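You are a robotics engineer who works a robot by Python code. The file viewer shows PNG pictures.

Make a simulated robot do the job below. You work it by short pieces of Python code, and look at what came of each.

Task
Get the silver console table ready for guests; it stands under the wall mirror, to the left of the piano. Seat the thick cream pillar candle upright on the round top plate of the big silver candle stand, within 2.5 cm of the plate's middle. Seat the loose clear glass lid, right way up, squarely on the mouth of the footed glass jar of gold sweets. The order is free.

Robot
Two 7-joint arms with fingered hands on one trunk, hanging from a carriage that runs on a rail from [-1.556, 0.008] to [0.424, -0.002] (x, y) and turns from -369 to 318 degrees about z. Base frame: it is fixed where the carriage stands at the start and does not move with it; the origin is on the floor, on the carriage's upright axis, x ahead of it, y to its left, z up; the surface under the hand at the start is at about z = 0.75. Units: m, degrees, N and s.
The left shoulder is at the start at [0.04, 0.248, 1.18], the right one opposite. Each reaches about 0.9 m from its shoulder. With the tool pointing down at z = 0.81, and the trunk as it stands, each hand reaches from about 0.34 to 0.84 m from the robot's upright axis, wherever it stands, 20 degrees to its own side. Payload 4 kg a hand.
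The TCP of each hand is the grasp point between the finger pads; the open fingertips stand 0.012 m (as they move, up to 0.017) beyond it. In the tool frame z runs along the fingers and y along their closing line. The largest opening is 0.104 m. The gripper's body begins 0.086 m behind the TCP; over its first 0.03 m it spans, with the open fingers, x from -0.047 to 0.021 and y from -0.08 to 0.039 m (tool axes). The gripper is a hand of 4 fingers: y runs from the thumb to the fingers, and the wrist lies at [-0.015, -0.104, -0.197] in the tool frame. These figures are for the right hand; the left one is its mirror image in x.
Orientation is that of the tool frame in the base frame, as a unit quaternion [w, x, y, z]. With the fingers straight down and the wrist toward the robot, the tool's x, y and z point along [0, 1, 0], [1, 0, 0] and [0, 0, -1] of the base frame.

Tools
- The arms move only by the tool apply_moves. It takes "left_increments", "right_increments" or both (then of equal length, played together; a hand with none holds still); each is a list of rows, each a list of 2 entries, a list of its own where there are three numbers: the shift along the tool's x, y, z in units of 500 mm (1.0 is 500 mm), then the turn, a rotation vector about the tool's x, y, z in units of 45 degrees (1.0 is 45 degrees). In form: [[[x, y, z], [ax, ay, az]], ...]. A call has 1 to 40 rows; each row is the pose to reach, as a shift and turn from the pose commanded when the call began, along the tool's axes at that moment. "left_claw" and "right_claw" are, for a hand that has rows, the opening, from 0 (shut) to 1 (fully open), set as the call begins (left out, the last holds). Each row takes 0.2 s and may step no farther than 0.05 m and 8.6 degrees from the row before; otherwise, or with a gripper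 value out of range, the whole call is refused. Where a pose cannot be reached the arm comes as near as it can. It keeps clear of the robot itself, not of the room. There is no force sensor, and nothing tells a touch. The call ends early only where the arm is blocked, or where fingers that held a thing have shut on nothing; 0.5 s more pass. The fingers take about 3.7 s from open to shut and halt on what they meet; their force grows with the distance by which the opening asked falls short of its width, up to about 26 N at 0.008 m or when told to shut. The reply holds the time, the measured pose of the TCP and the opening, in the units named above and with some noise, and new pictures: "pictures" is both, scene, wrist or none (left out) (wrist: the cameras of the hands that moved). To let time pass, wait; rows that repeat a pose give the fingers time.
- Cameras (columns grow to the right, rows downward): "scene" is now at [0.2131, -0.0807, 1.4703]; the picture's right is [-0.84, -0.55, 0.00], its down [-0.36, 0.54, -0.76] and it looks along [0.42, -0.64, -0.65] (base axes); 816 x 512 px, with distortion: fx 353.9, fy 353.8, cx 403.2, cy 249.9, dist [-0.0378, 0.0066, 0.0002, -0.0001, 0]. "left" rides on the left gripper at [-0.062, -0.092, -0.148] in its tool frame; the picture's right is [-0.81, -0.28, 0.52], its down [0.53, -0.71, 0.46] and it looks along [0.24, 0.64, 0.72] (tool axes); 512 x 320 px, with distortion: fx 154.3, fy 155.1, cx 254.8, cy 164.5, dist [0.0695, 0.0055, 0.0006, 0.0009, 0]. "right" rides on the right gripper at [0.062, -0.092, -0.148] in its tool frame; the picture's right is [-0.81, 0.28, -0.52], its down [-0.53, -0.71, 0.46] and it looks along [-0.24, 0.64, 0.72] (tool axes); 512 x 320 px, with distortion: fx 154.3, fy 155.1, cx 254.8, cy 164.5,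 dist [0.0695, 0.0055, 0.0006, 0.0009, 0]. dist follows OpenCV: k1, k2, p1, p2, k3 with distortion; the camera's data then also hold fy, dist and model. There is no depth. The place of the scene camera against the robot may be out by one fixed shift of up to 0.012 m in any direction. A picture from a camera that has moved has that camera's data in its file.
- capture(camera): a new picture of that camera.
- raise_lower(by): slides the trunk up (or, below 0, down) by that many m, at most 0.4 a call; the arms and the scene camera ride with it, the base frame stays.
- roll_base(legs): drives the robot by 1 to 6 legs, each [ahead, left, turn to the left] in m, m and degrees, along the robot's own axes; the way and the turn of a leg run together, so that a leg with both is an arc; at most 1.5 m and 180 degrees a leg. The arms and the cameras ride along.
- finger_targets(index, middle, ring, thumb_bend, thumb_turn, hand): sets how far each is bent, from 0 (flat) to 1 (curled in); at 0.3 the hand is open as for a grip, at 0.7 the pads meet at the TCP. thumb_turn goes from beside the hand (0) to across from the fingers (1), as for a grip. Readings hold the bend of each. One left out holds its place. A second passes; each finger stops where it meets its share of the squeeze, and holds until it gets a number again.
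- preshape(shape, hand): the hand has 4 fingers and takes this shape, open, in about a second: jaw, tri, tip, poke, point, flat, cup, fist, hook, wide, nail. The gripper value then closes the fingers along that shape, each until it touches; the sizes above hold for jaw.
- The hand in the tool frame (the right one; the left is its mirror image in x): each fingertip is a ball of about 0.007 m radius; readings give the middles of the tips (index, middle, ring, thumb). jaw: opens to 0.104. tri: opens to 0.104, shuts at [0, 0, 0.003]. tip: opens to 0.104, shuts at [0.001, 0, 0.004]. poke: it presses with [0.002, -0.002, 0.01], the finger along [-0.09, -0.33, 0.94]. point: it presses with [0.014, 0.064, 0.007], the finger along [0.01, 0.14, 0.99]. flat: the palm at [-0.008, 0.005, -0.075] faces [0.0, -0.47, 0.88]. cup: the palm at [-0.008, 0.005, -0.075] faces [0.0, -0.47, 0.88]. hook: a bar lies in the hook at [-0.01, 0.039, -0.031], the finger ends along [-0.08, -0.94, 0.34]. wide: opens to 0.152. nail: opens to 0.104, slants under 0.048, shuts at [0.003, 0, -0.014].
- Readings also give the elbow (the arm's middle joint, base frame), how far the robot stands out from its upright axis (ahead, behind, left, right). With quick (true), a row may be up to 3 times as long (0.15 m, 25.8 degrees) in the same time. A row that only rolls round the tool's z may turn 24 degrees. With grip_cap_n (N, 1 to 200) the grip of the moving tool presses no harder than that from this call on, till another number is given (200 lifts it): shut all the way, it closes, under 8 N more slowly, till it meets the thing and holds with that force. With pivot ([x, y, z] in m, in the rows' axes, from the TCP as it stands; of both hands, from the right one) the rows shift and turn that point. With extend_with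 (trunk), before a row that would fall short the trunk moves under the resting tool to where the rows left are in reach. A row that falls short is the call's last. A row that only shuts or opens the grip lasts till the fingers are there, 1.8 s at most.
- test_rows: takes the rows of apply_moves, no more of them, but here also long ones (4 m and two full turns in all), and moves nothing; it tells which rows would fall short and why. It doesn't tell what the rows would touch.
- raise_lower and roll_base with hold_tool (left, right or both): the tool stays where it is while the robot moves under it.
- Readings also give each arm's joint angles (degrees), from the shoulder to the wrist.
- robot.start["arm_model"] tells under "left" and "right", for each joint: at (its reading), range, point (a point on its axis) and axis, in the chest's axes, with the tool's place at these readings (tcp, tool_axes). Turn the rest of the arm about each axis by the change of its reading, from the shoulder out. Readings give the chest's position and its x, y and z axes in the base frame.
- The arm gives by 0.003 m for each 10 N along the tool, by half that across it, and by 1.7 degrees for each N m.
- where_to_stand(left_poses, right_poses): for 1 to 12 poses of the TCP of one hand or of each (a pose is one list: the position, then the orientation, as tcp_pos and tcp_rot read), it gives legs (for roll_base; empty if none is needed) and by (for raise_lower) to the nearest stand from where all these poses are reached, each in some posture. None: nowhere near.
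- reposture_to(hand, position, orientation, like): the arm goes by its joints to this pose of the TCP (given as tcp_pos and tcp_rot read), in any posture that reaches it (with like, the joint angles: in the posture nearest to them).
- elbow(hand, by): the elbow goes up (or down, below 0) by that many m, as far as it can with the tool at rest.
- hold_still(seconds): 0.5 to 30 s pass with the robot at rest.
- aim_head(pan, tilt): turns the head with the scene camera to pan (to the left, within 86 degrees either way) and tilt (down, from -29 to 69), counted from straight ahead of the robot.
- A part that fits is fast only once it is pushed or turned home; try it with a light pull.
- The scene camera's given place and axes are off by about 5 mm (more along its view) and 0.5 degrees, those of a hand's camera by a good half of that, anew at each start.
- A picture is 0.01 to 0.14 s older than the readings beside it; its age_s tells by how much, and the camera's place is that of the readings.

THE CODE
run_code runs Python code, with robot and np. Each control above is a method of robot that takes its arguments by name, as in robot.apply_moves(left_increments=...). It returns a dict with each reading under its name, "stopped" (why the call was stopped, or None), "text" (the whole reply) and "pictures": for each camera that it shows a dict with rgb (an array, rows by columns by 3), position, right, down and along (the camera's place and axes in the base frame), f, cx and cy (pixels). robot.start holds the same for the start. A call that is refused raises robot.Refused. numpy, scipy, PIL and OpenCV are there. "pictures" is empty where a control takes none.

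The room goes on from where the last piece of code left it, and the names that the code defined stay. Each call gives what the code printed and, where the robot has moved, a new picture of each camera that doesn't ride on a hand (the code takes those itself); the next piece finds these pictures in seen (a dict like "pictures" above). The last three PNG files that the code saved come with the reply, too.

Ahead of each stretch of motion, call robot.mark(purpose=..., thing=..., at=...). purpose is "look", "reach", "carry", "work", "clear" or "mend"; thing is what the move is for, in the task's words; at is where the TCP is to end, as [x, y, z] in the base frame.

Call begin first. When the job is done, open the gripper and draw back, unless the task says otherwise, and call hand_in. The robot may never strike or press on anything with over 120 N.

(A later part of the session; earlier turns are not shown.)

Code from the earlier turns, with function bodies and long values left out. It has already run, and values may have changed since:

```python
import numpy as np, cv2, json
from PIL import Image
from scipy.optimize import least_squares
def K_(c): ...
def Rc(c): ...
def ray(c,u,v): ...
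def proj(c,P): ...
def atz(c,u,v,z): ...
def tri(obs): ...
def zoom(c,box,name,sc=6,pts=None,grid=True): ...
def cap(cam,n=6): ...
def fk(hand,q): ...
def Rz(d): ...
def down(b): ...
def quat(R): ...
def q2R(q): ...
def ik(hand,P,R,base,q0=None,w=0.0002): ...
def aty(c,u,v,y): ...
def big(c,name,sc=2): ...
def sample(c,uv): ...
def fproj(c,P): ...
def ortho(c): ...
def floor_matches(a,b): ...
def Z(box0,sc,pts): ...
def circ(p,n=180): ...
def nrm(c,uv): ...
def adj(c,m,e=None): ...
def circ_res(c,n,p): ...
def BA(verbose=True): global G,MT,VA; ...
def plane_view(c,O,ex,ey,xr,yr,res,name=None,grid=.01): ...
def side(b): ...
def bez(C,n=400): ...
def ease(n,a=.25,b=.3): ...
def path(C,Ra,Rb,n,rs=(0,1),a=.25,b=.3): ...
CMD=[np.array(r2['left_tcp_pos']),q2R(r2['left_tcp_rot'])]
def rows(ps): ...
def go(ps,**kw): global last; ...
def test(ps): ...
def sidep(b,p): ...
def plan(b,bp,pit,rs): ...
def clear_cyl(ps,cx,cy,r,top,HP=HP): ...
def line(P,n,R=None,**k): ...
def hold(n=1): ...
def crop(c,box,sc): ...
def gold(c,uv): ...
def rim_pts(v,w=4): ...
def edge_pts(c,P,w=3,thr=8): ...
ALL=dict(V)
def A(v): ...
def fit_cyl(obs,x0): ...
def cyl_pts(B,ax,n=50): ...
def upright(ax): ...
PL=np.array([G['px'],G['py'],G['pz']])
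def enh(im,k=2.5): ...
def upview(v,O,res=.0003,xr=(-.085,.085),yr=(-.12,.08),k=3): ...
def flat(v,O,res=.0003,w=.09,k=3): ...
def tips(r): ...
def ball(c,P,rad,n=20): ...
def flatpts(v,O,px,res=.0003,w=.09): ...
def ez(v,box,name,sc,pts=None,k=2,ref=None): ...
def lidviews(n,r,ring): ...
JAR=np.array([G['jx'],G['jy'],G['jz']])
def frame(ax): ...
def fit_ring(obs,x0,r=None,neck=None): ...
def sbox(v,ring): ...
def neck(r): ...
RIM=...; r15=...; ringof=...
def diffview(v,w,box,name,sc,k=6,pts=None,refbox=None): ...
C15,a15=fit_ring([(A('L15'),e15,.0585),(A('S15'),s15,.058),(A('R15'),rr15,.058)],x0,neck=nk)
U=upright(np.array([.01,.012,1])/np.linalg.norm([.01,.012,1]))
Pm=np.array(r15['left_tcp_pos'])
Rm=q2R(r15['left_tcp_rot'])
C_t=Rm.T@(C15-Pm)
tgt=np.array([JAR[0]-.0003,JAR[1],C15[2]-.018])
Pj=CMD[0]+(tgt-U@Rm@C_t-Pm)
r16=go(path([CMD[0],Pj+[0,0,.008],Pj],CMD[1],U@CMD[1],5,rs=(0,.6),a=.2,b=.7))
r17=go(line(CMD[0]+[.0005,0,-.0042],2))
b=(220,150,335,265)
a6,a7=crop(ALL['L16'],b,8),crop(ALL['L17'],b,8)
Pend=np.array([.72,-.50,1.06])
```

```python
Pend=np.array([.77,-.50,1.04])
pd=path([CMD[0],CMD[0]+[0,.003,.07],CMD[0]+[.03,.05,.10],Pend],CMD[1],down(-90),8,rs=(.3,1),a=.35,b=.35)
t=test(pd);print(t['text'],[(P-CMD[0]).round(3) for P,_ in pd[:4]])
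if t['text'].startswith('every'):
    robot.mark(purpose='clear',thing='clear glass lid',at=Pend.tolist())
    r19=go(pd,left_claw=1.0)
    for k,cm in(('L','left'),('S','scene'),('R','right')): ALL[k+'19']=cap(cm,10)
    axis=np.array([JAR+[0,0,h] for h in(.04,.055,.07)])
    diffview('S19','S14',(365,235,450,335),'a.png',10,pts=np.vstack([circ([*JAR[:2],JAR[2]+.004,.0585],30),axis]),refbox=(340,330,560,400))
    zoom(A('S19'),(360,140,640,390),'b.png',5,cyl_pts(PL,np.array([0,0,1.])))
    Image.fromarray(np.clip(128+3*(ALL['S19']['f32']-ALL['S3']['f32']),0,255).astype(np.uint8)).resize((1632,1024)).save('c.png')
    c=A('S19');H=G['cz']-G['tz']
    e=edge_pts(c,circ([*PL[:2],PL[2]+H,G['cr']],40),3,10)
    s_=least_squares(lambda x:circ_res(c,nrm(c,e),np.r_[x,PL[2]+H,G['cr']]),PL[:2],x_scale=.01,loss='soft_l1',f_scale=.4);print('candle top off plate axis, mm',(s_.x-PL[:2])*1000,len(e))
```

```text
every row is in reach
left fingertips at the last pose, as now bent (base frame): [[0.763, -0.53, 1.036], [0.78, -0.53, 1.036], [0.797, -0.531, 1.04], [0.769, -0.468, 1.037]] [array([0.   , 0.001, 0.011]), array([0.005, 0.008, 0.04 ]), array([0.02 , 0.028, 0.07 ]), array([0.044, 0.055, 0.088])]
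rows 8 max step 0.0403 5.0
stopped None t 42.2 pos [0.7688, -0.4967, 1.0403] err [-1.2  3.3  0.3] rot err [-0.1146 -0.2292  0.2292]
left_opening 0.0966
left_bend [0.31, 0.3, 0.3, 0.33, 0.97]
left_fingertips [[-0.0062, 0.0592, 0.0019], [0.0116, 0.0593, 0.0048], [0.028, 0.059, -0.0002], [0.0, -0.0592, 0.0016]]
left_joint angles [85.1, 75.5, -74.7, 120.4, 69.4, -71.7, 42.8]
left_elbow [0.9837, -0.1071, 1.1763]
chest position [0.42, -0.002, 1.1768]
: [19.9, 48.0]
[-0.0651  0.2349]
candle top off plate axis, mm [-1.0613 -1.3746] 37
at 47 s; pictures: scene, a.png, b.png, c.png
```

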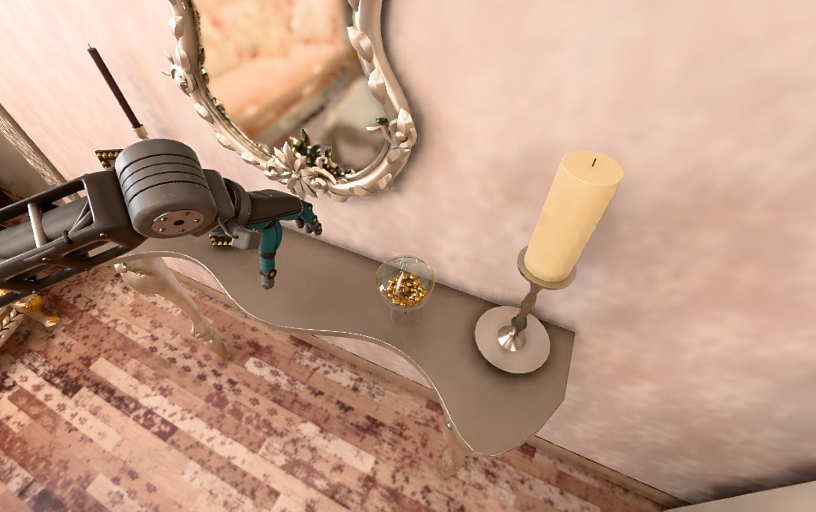

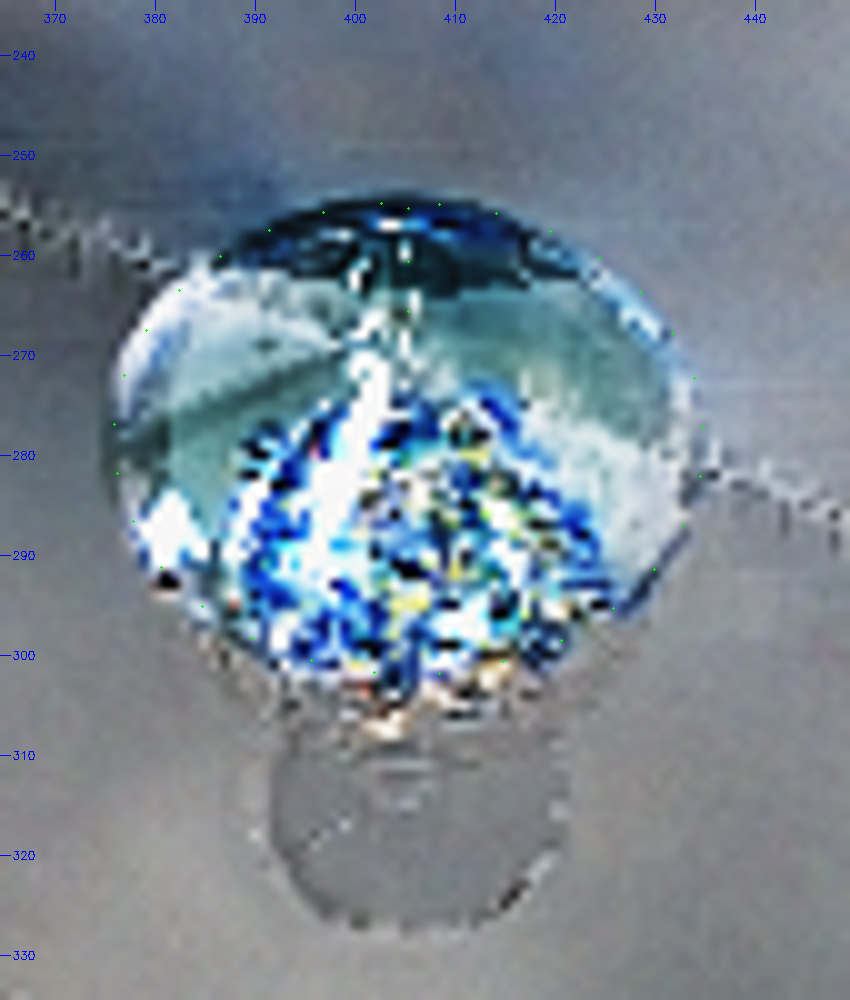

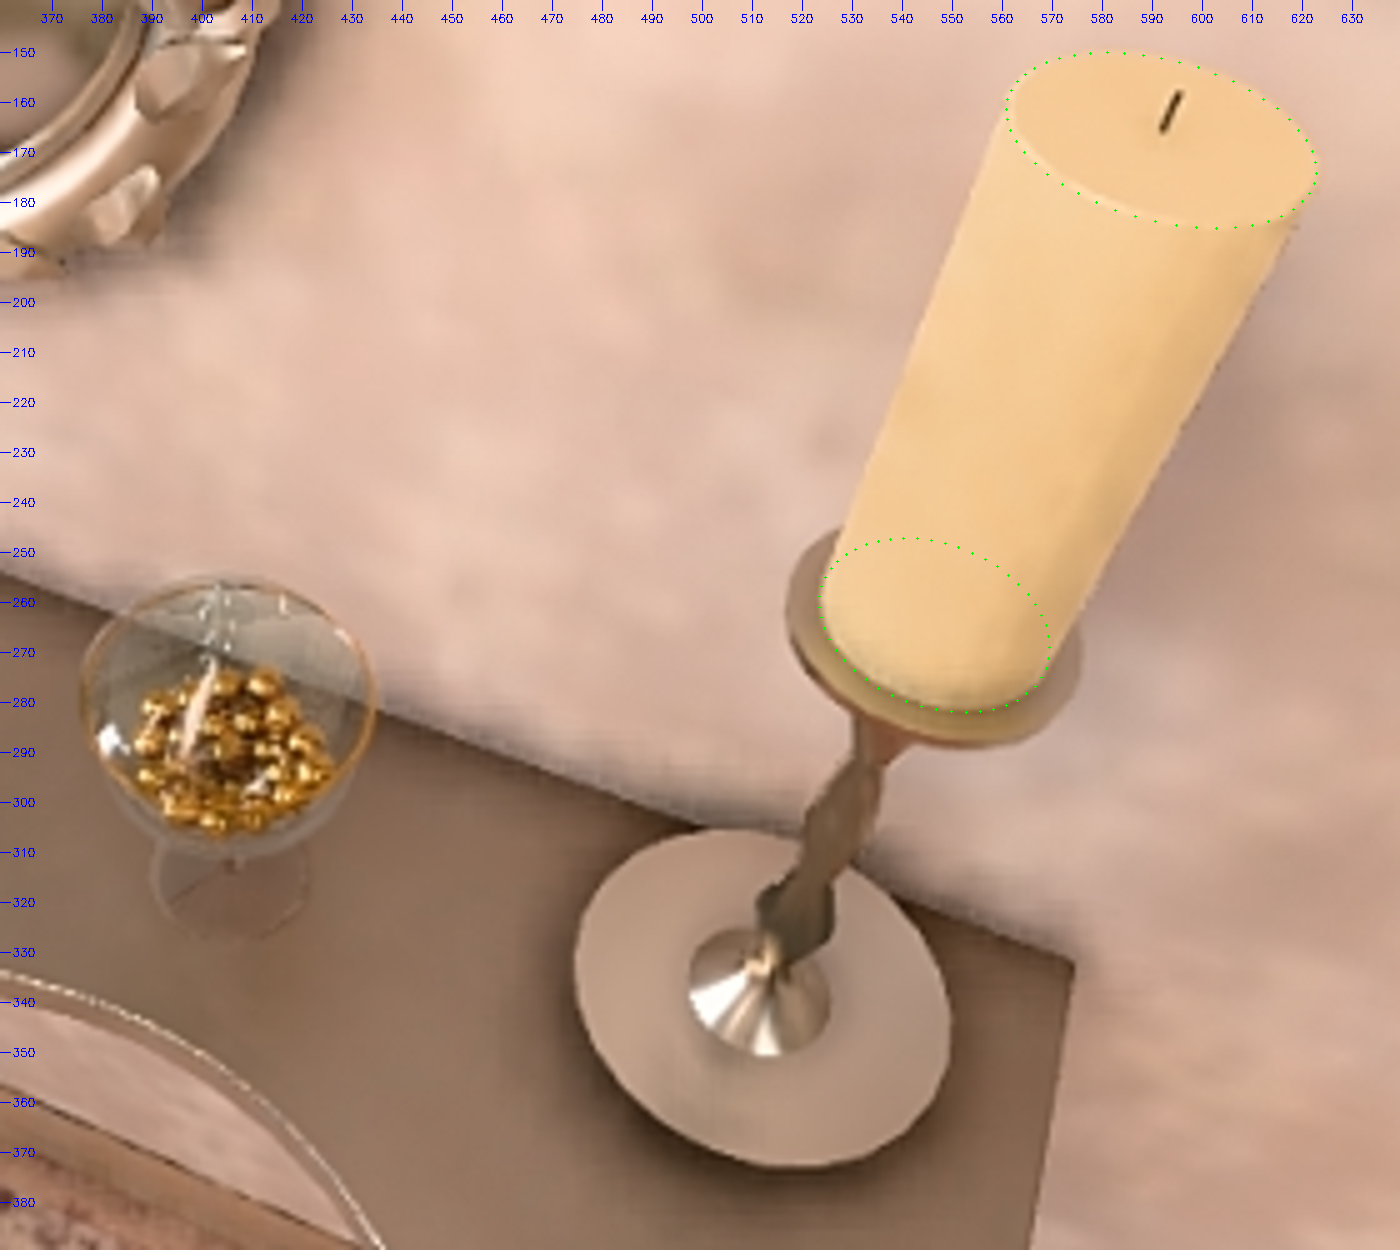

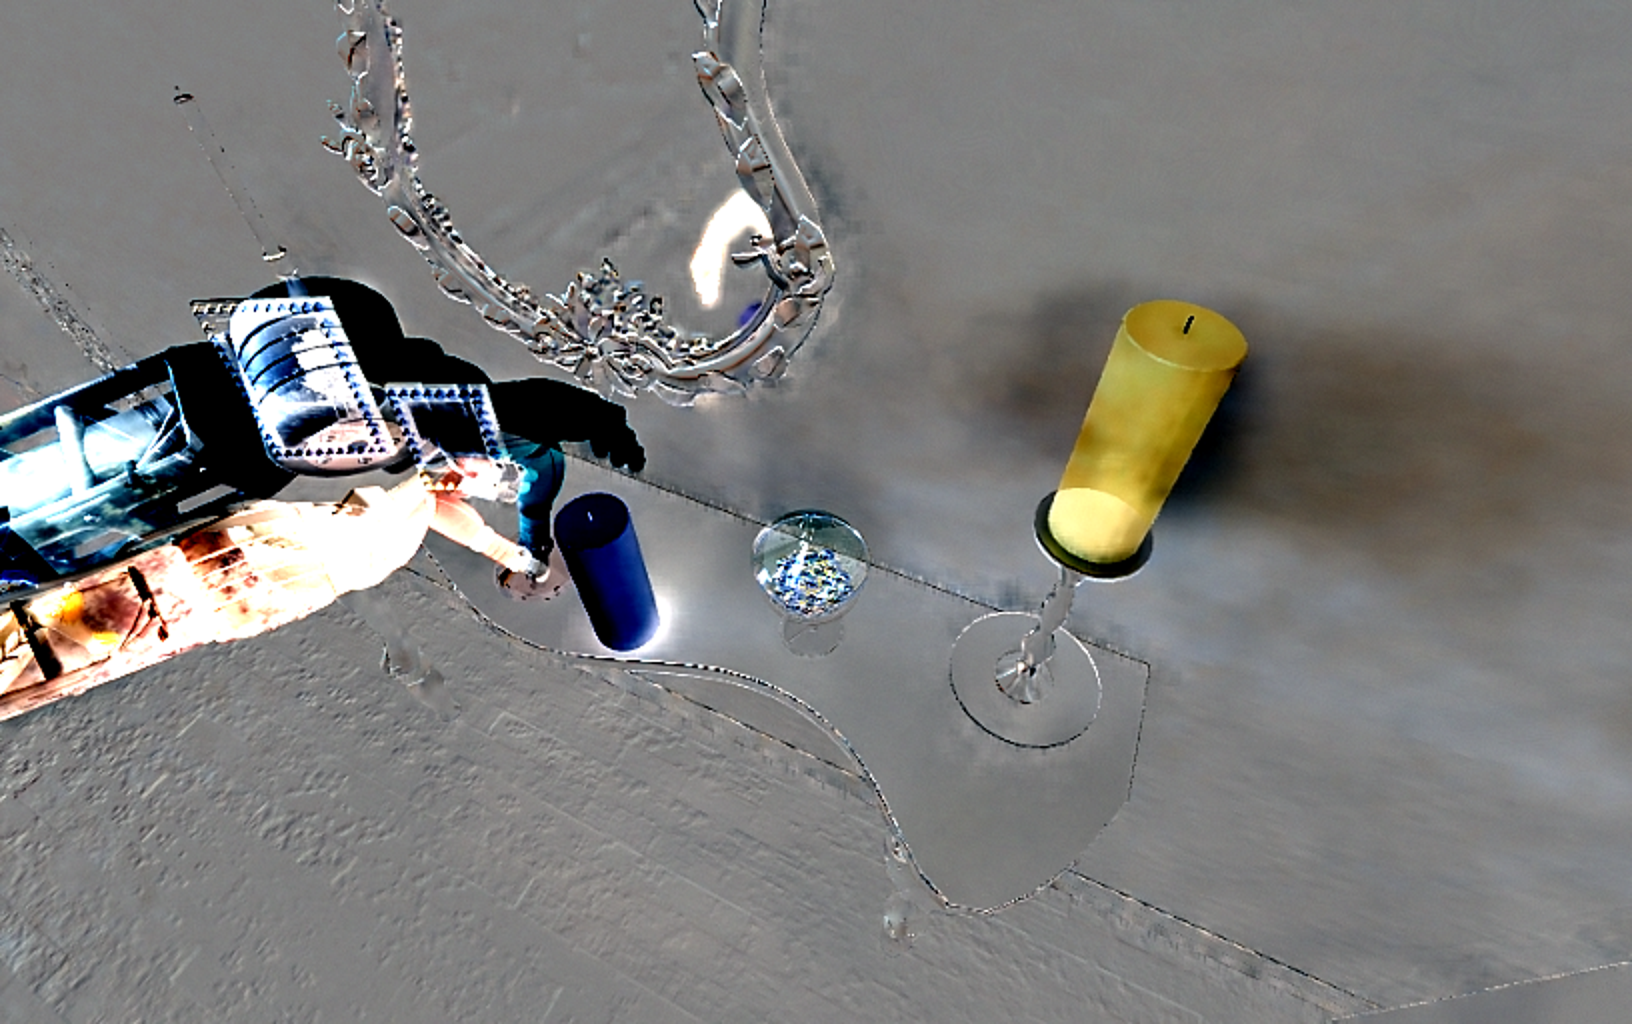

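```python
ALL['L20']=cap('left',6);ALL['S20']=cap('scene',6)
c=A('L20');u,v=fproj(c,JAR).astype(int);print(u,v)
box=(max(u-75,0),max(v-60,0),min(u+75,512),min(v+60,320))
zoom(c,box,'a.png',8,np.vstack([circ([*JAR[:2],JAR[2]+.004,.0585],24),axis]))
big(c,'b.png',3)
diffview('S20','S19',(365,235,450,335),'c.png',6,refbox=(340,330,560,400))
```

```text
318 137
[-0.0001 -0.0032]
at 51 s; pictures: a.png, b.png, c.png
```

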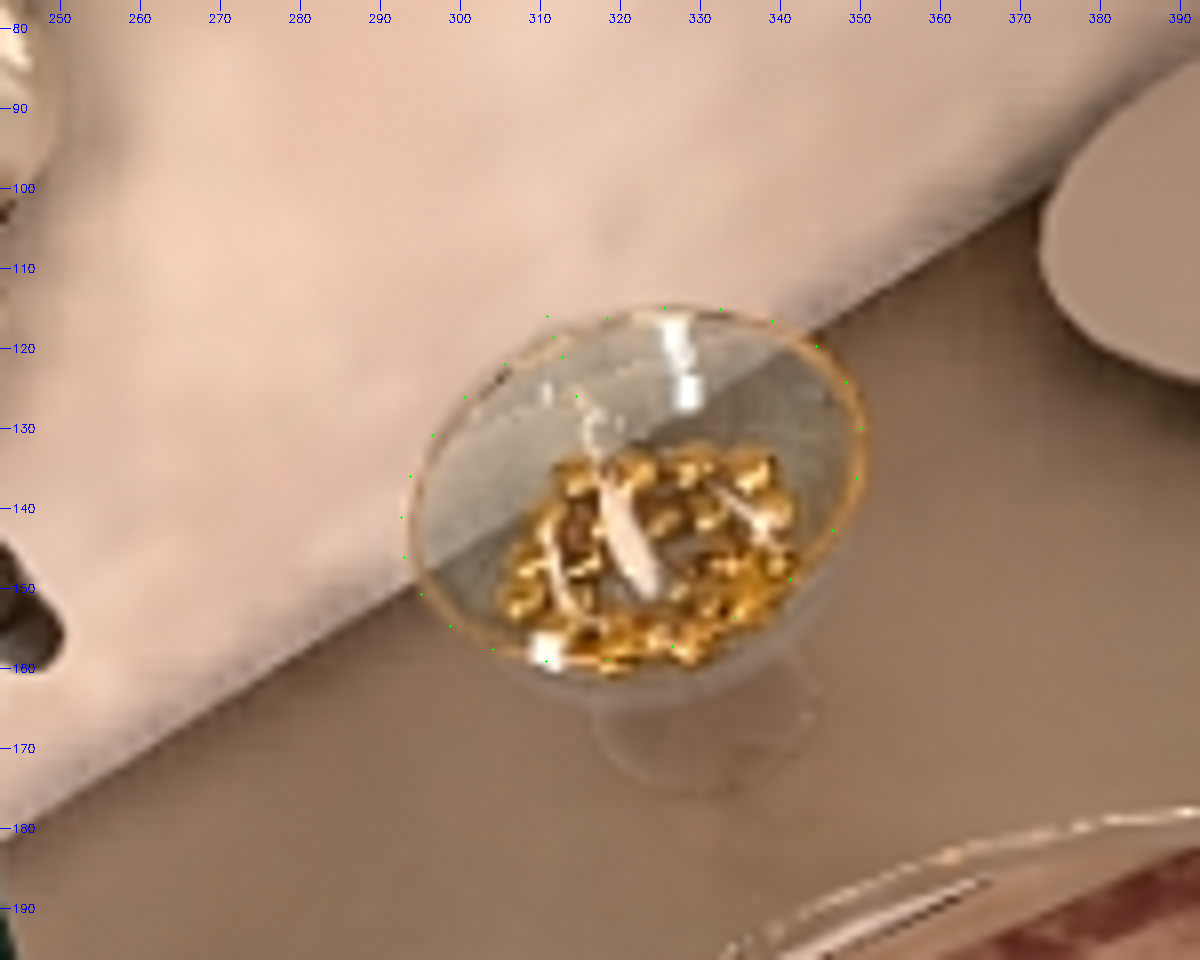

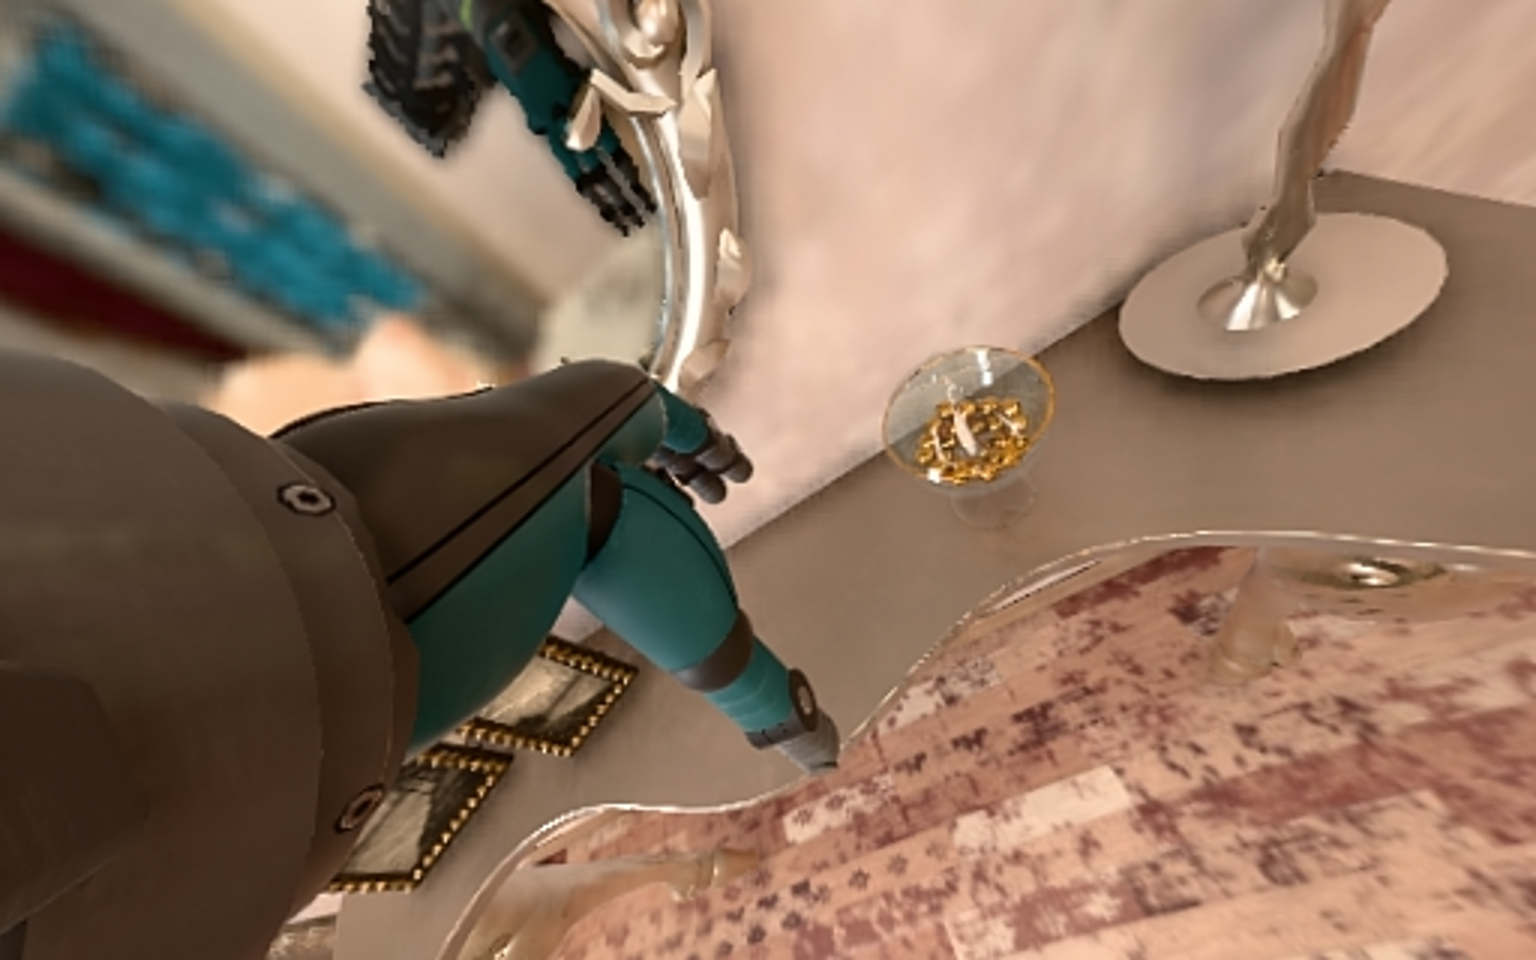

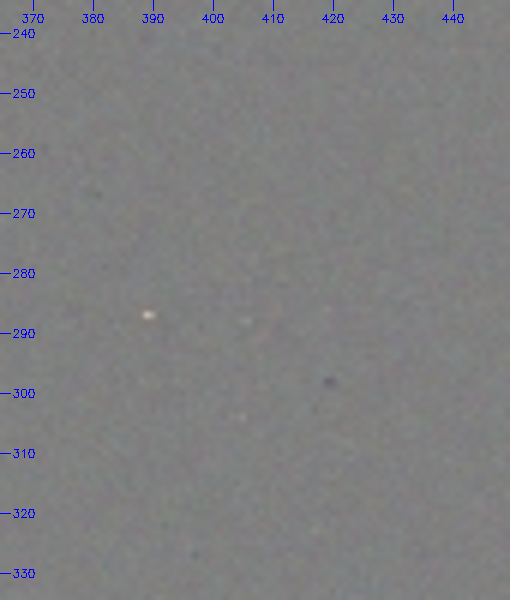

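```python
o=[]
for k in 'SL':
    a,b_=ALL[k+'20']['f32'],ALL[k+'19']['f32'];d=a-b_*np.median(a/(b_+1e-3));print(k,np.abs(d).max(),np.percentile(np.abs(d),99.9))
    Image.fromarray(np.clip(128+6*d,0,255).astype(np.uint8)).save(k+'.png')
```

```text
S 19.39933 2.166975
L 71.62369 14.223194
at 51 s; pictures: S.png, L.png
```

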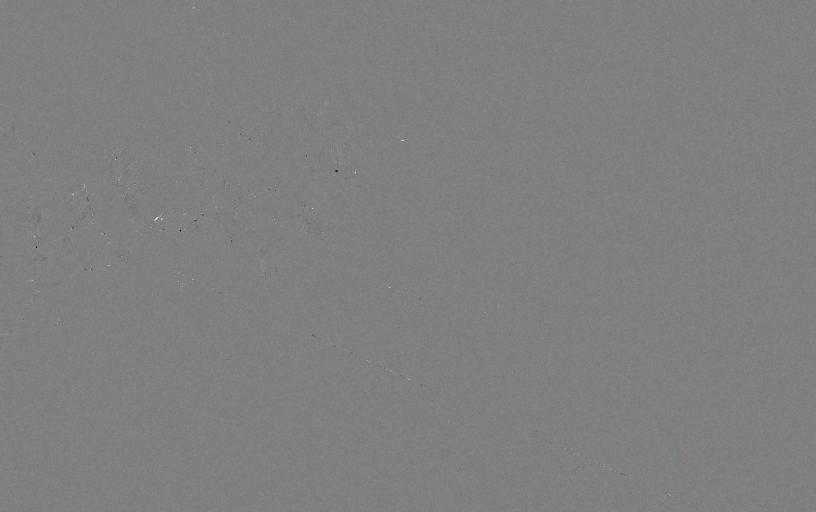

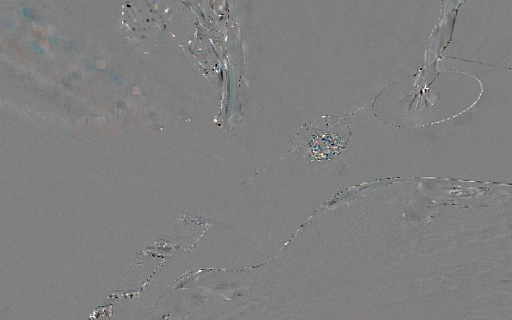

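Request:
hand_in()

```text
Handed in.
```

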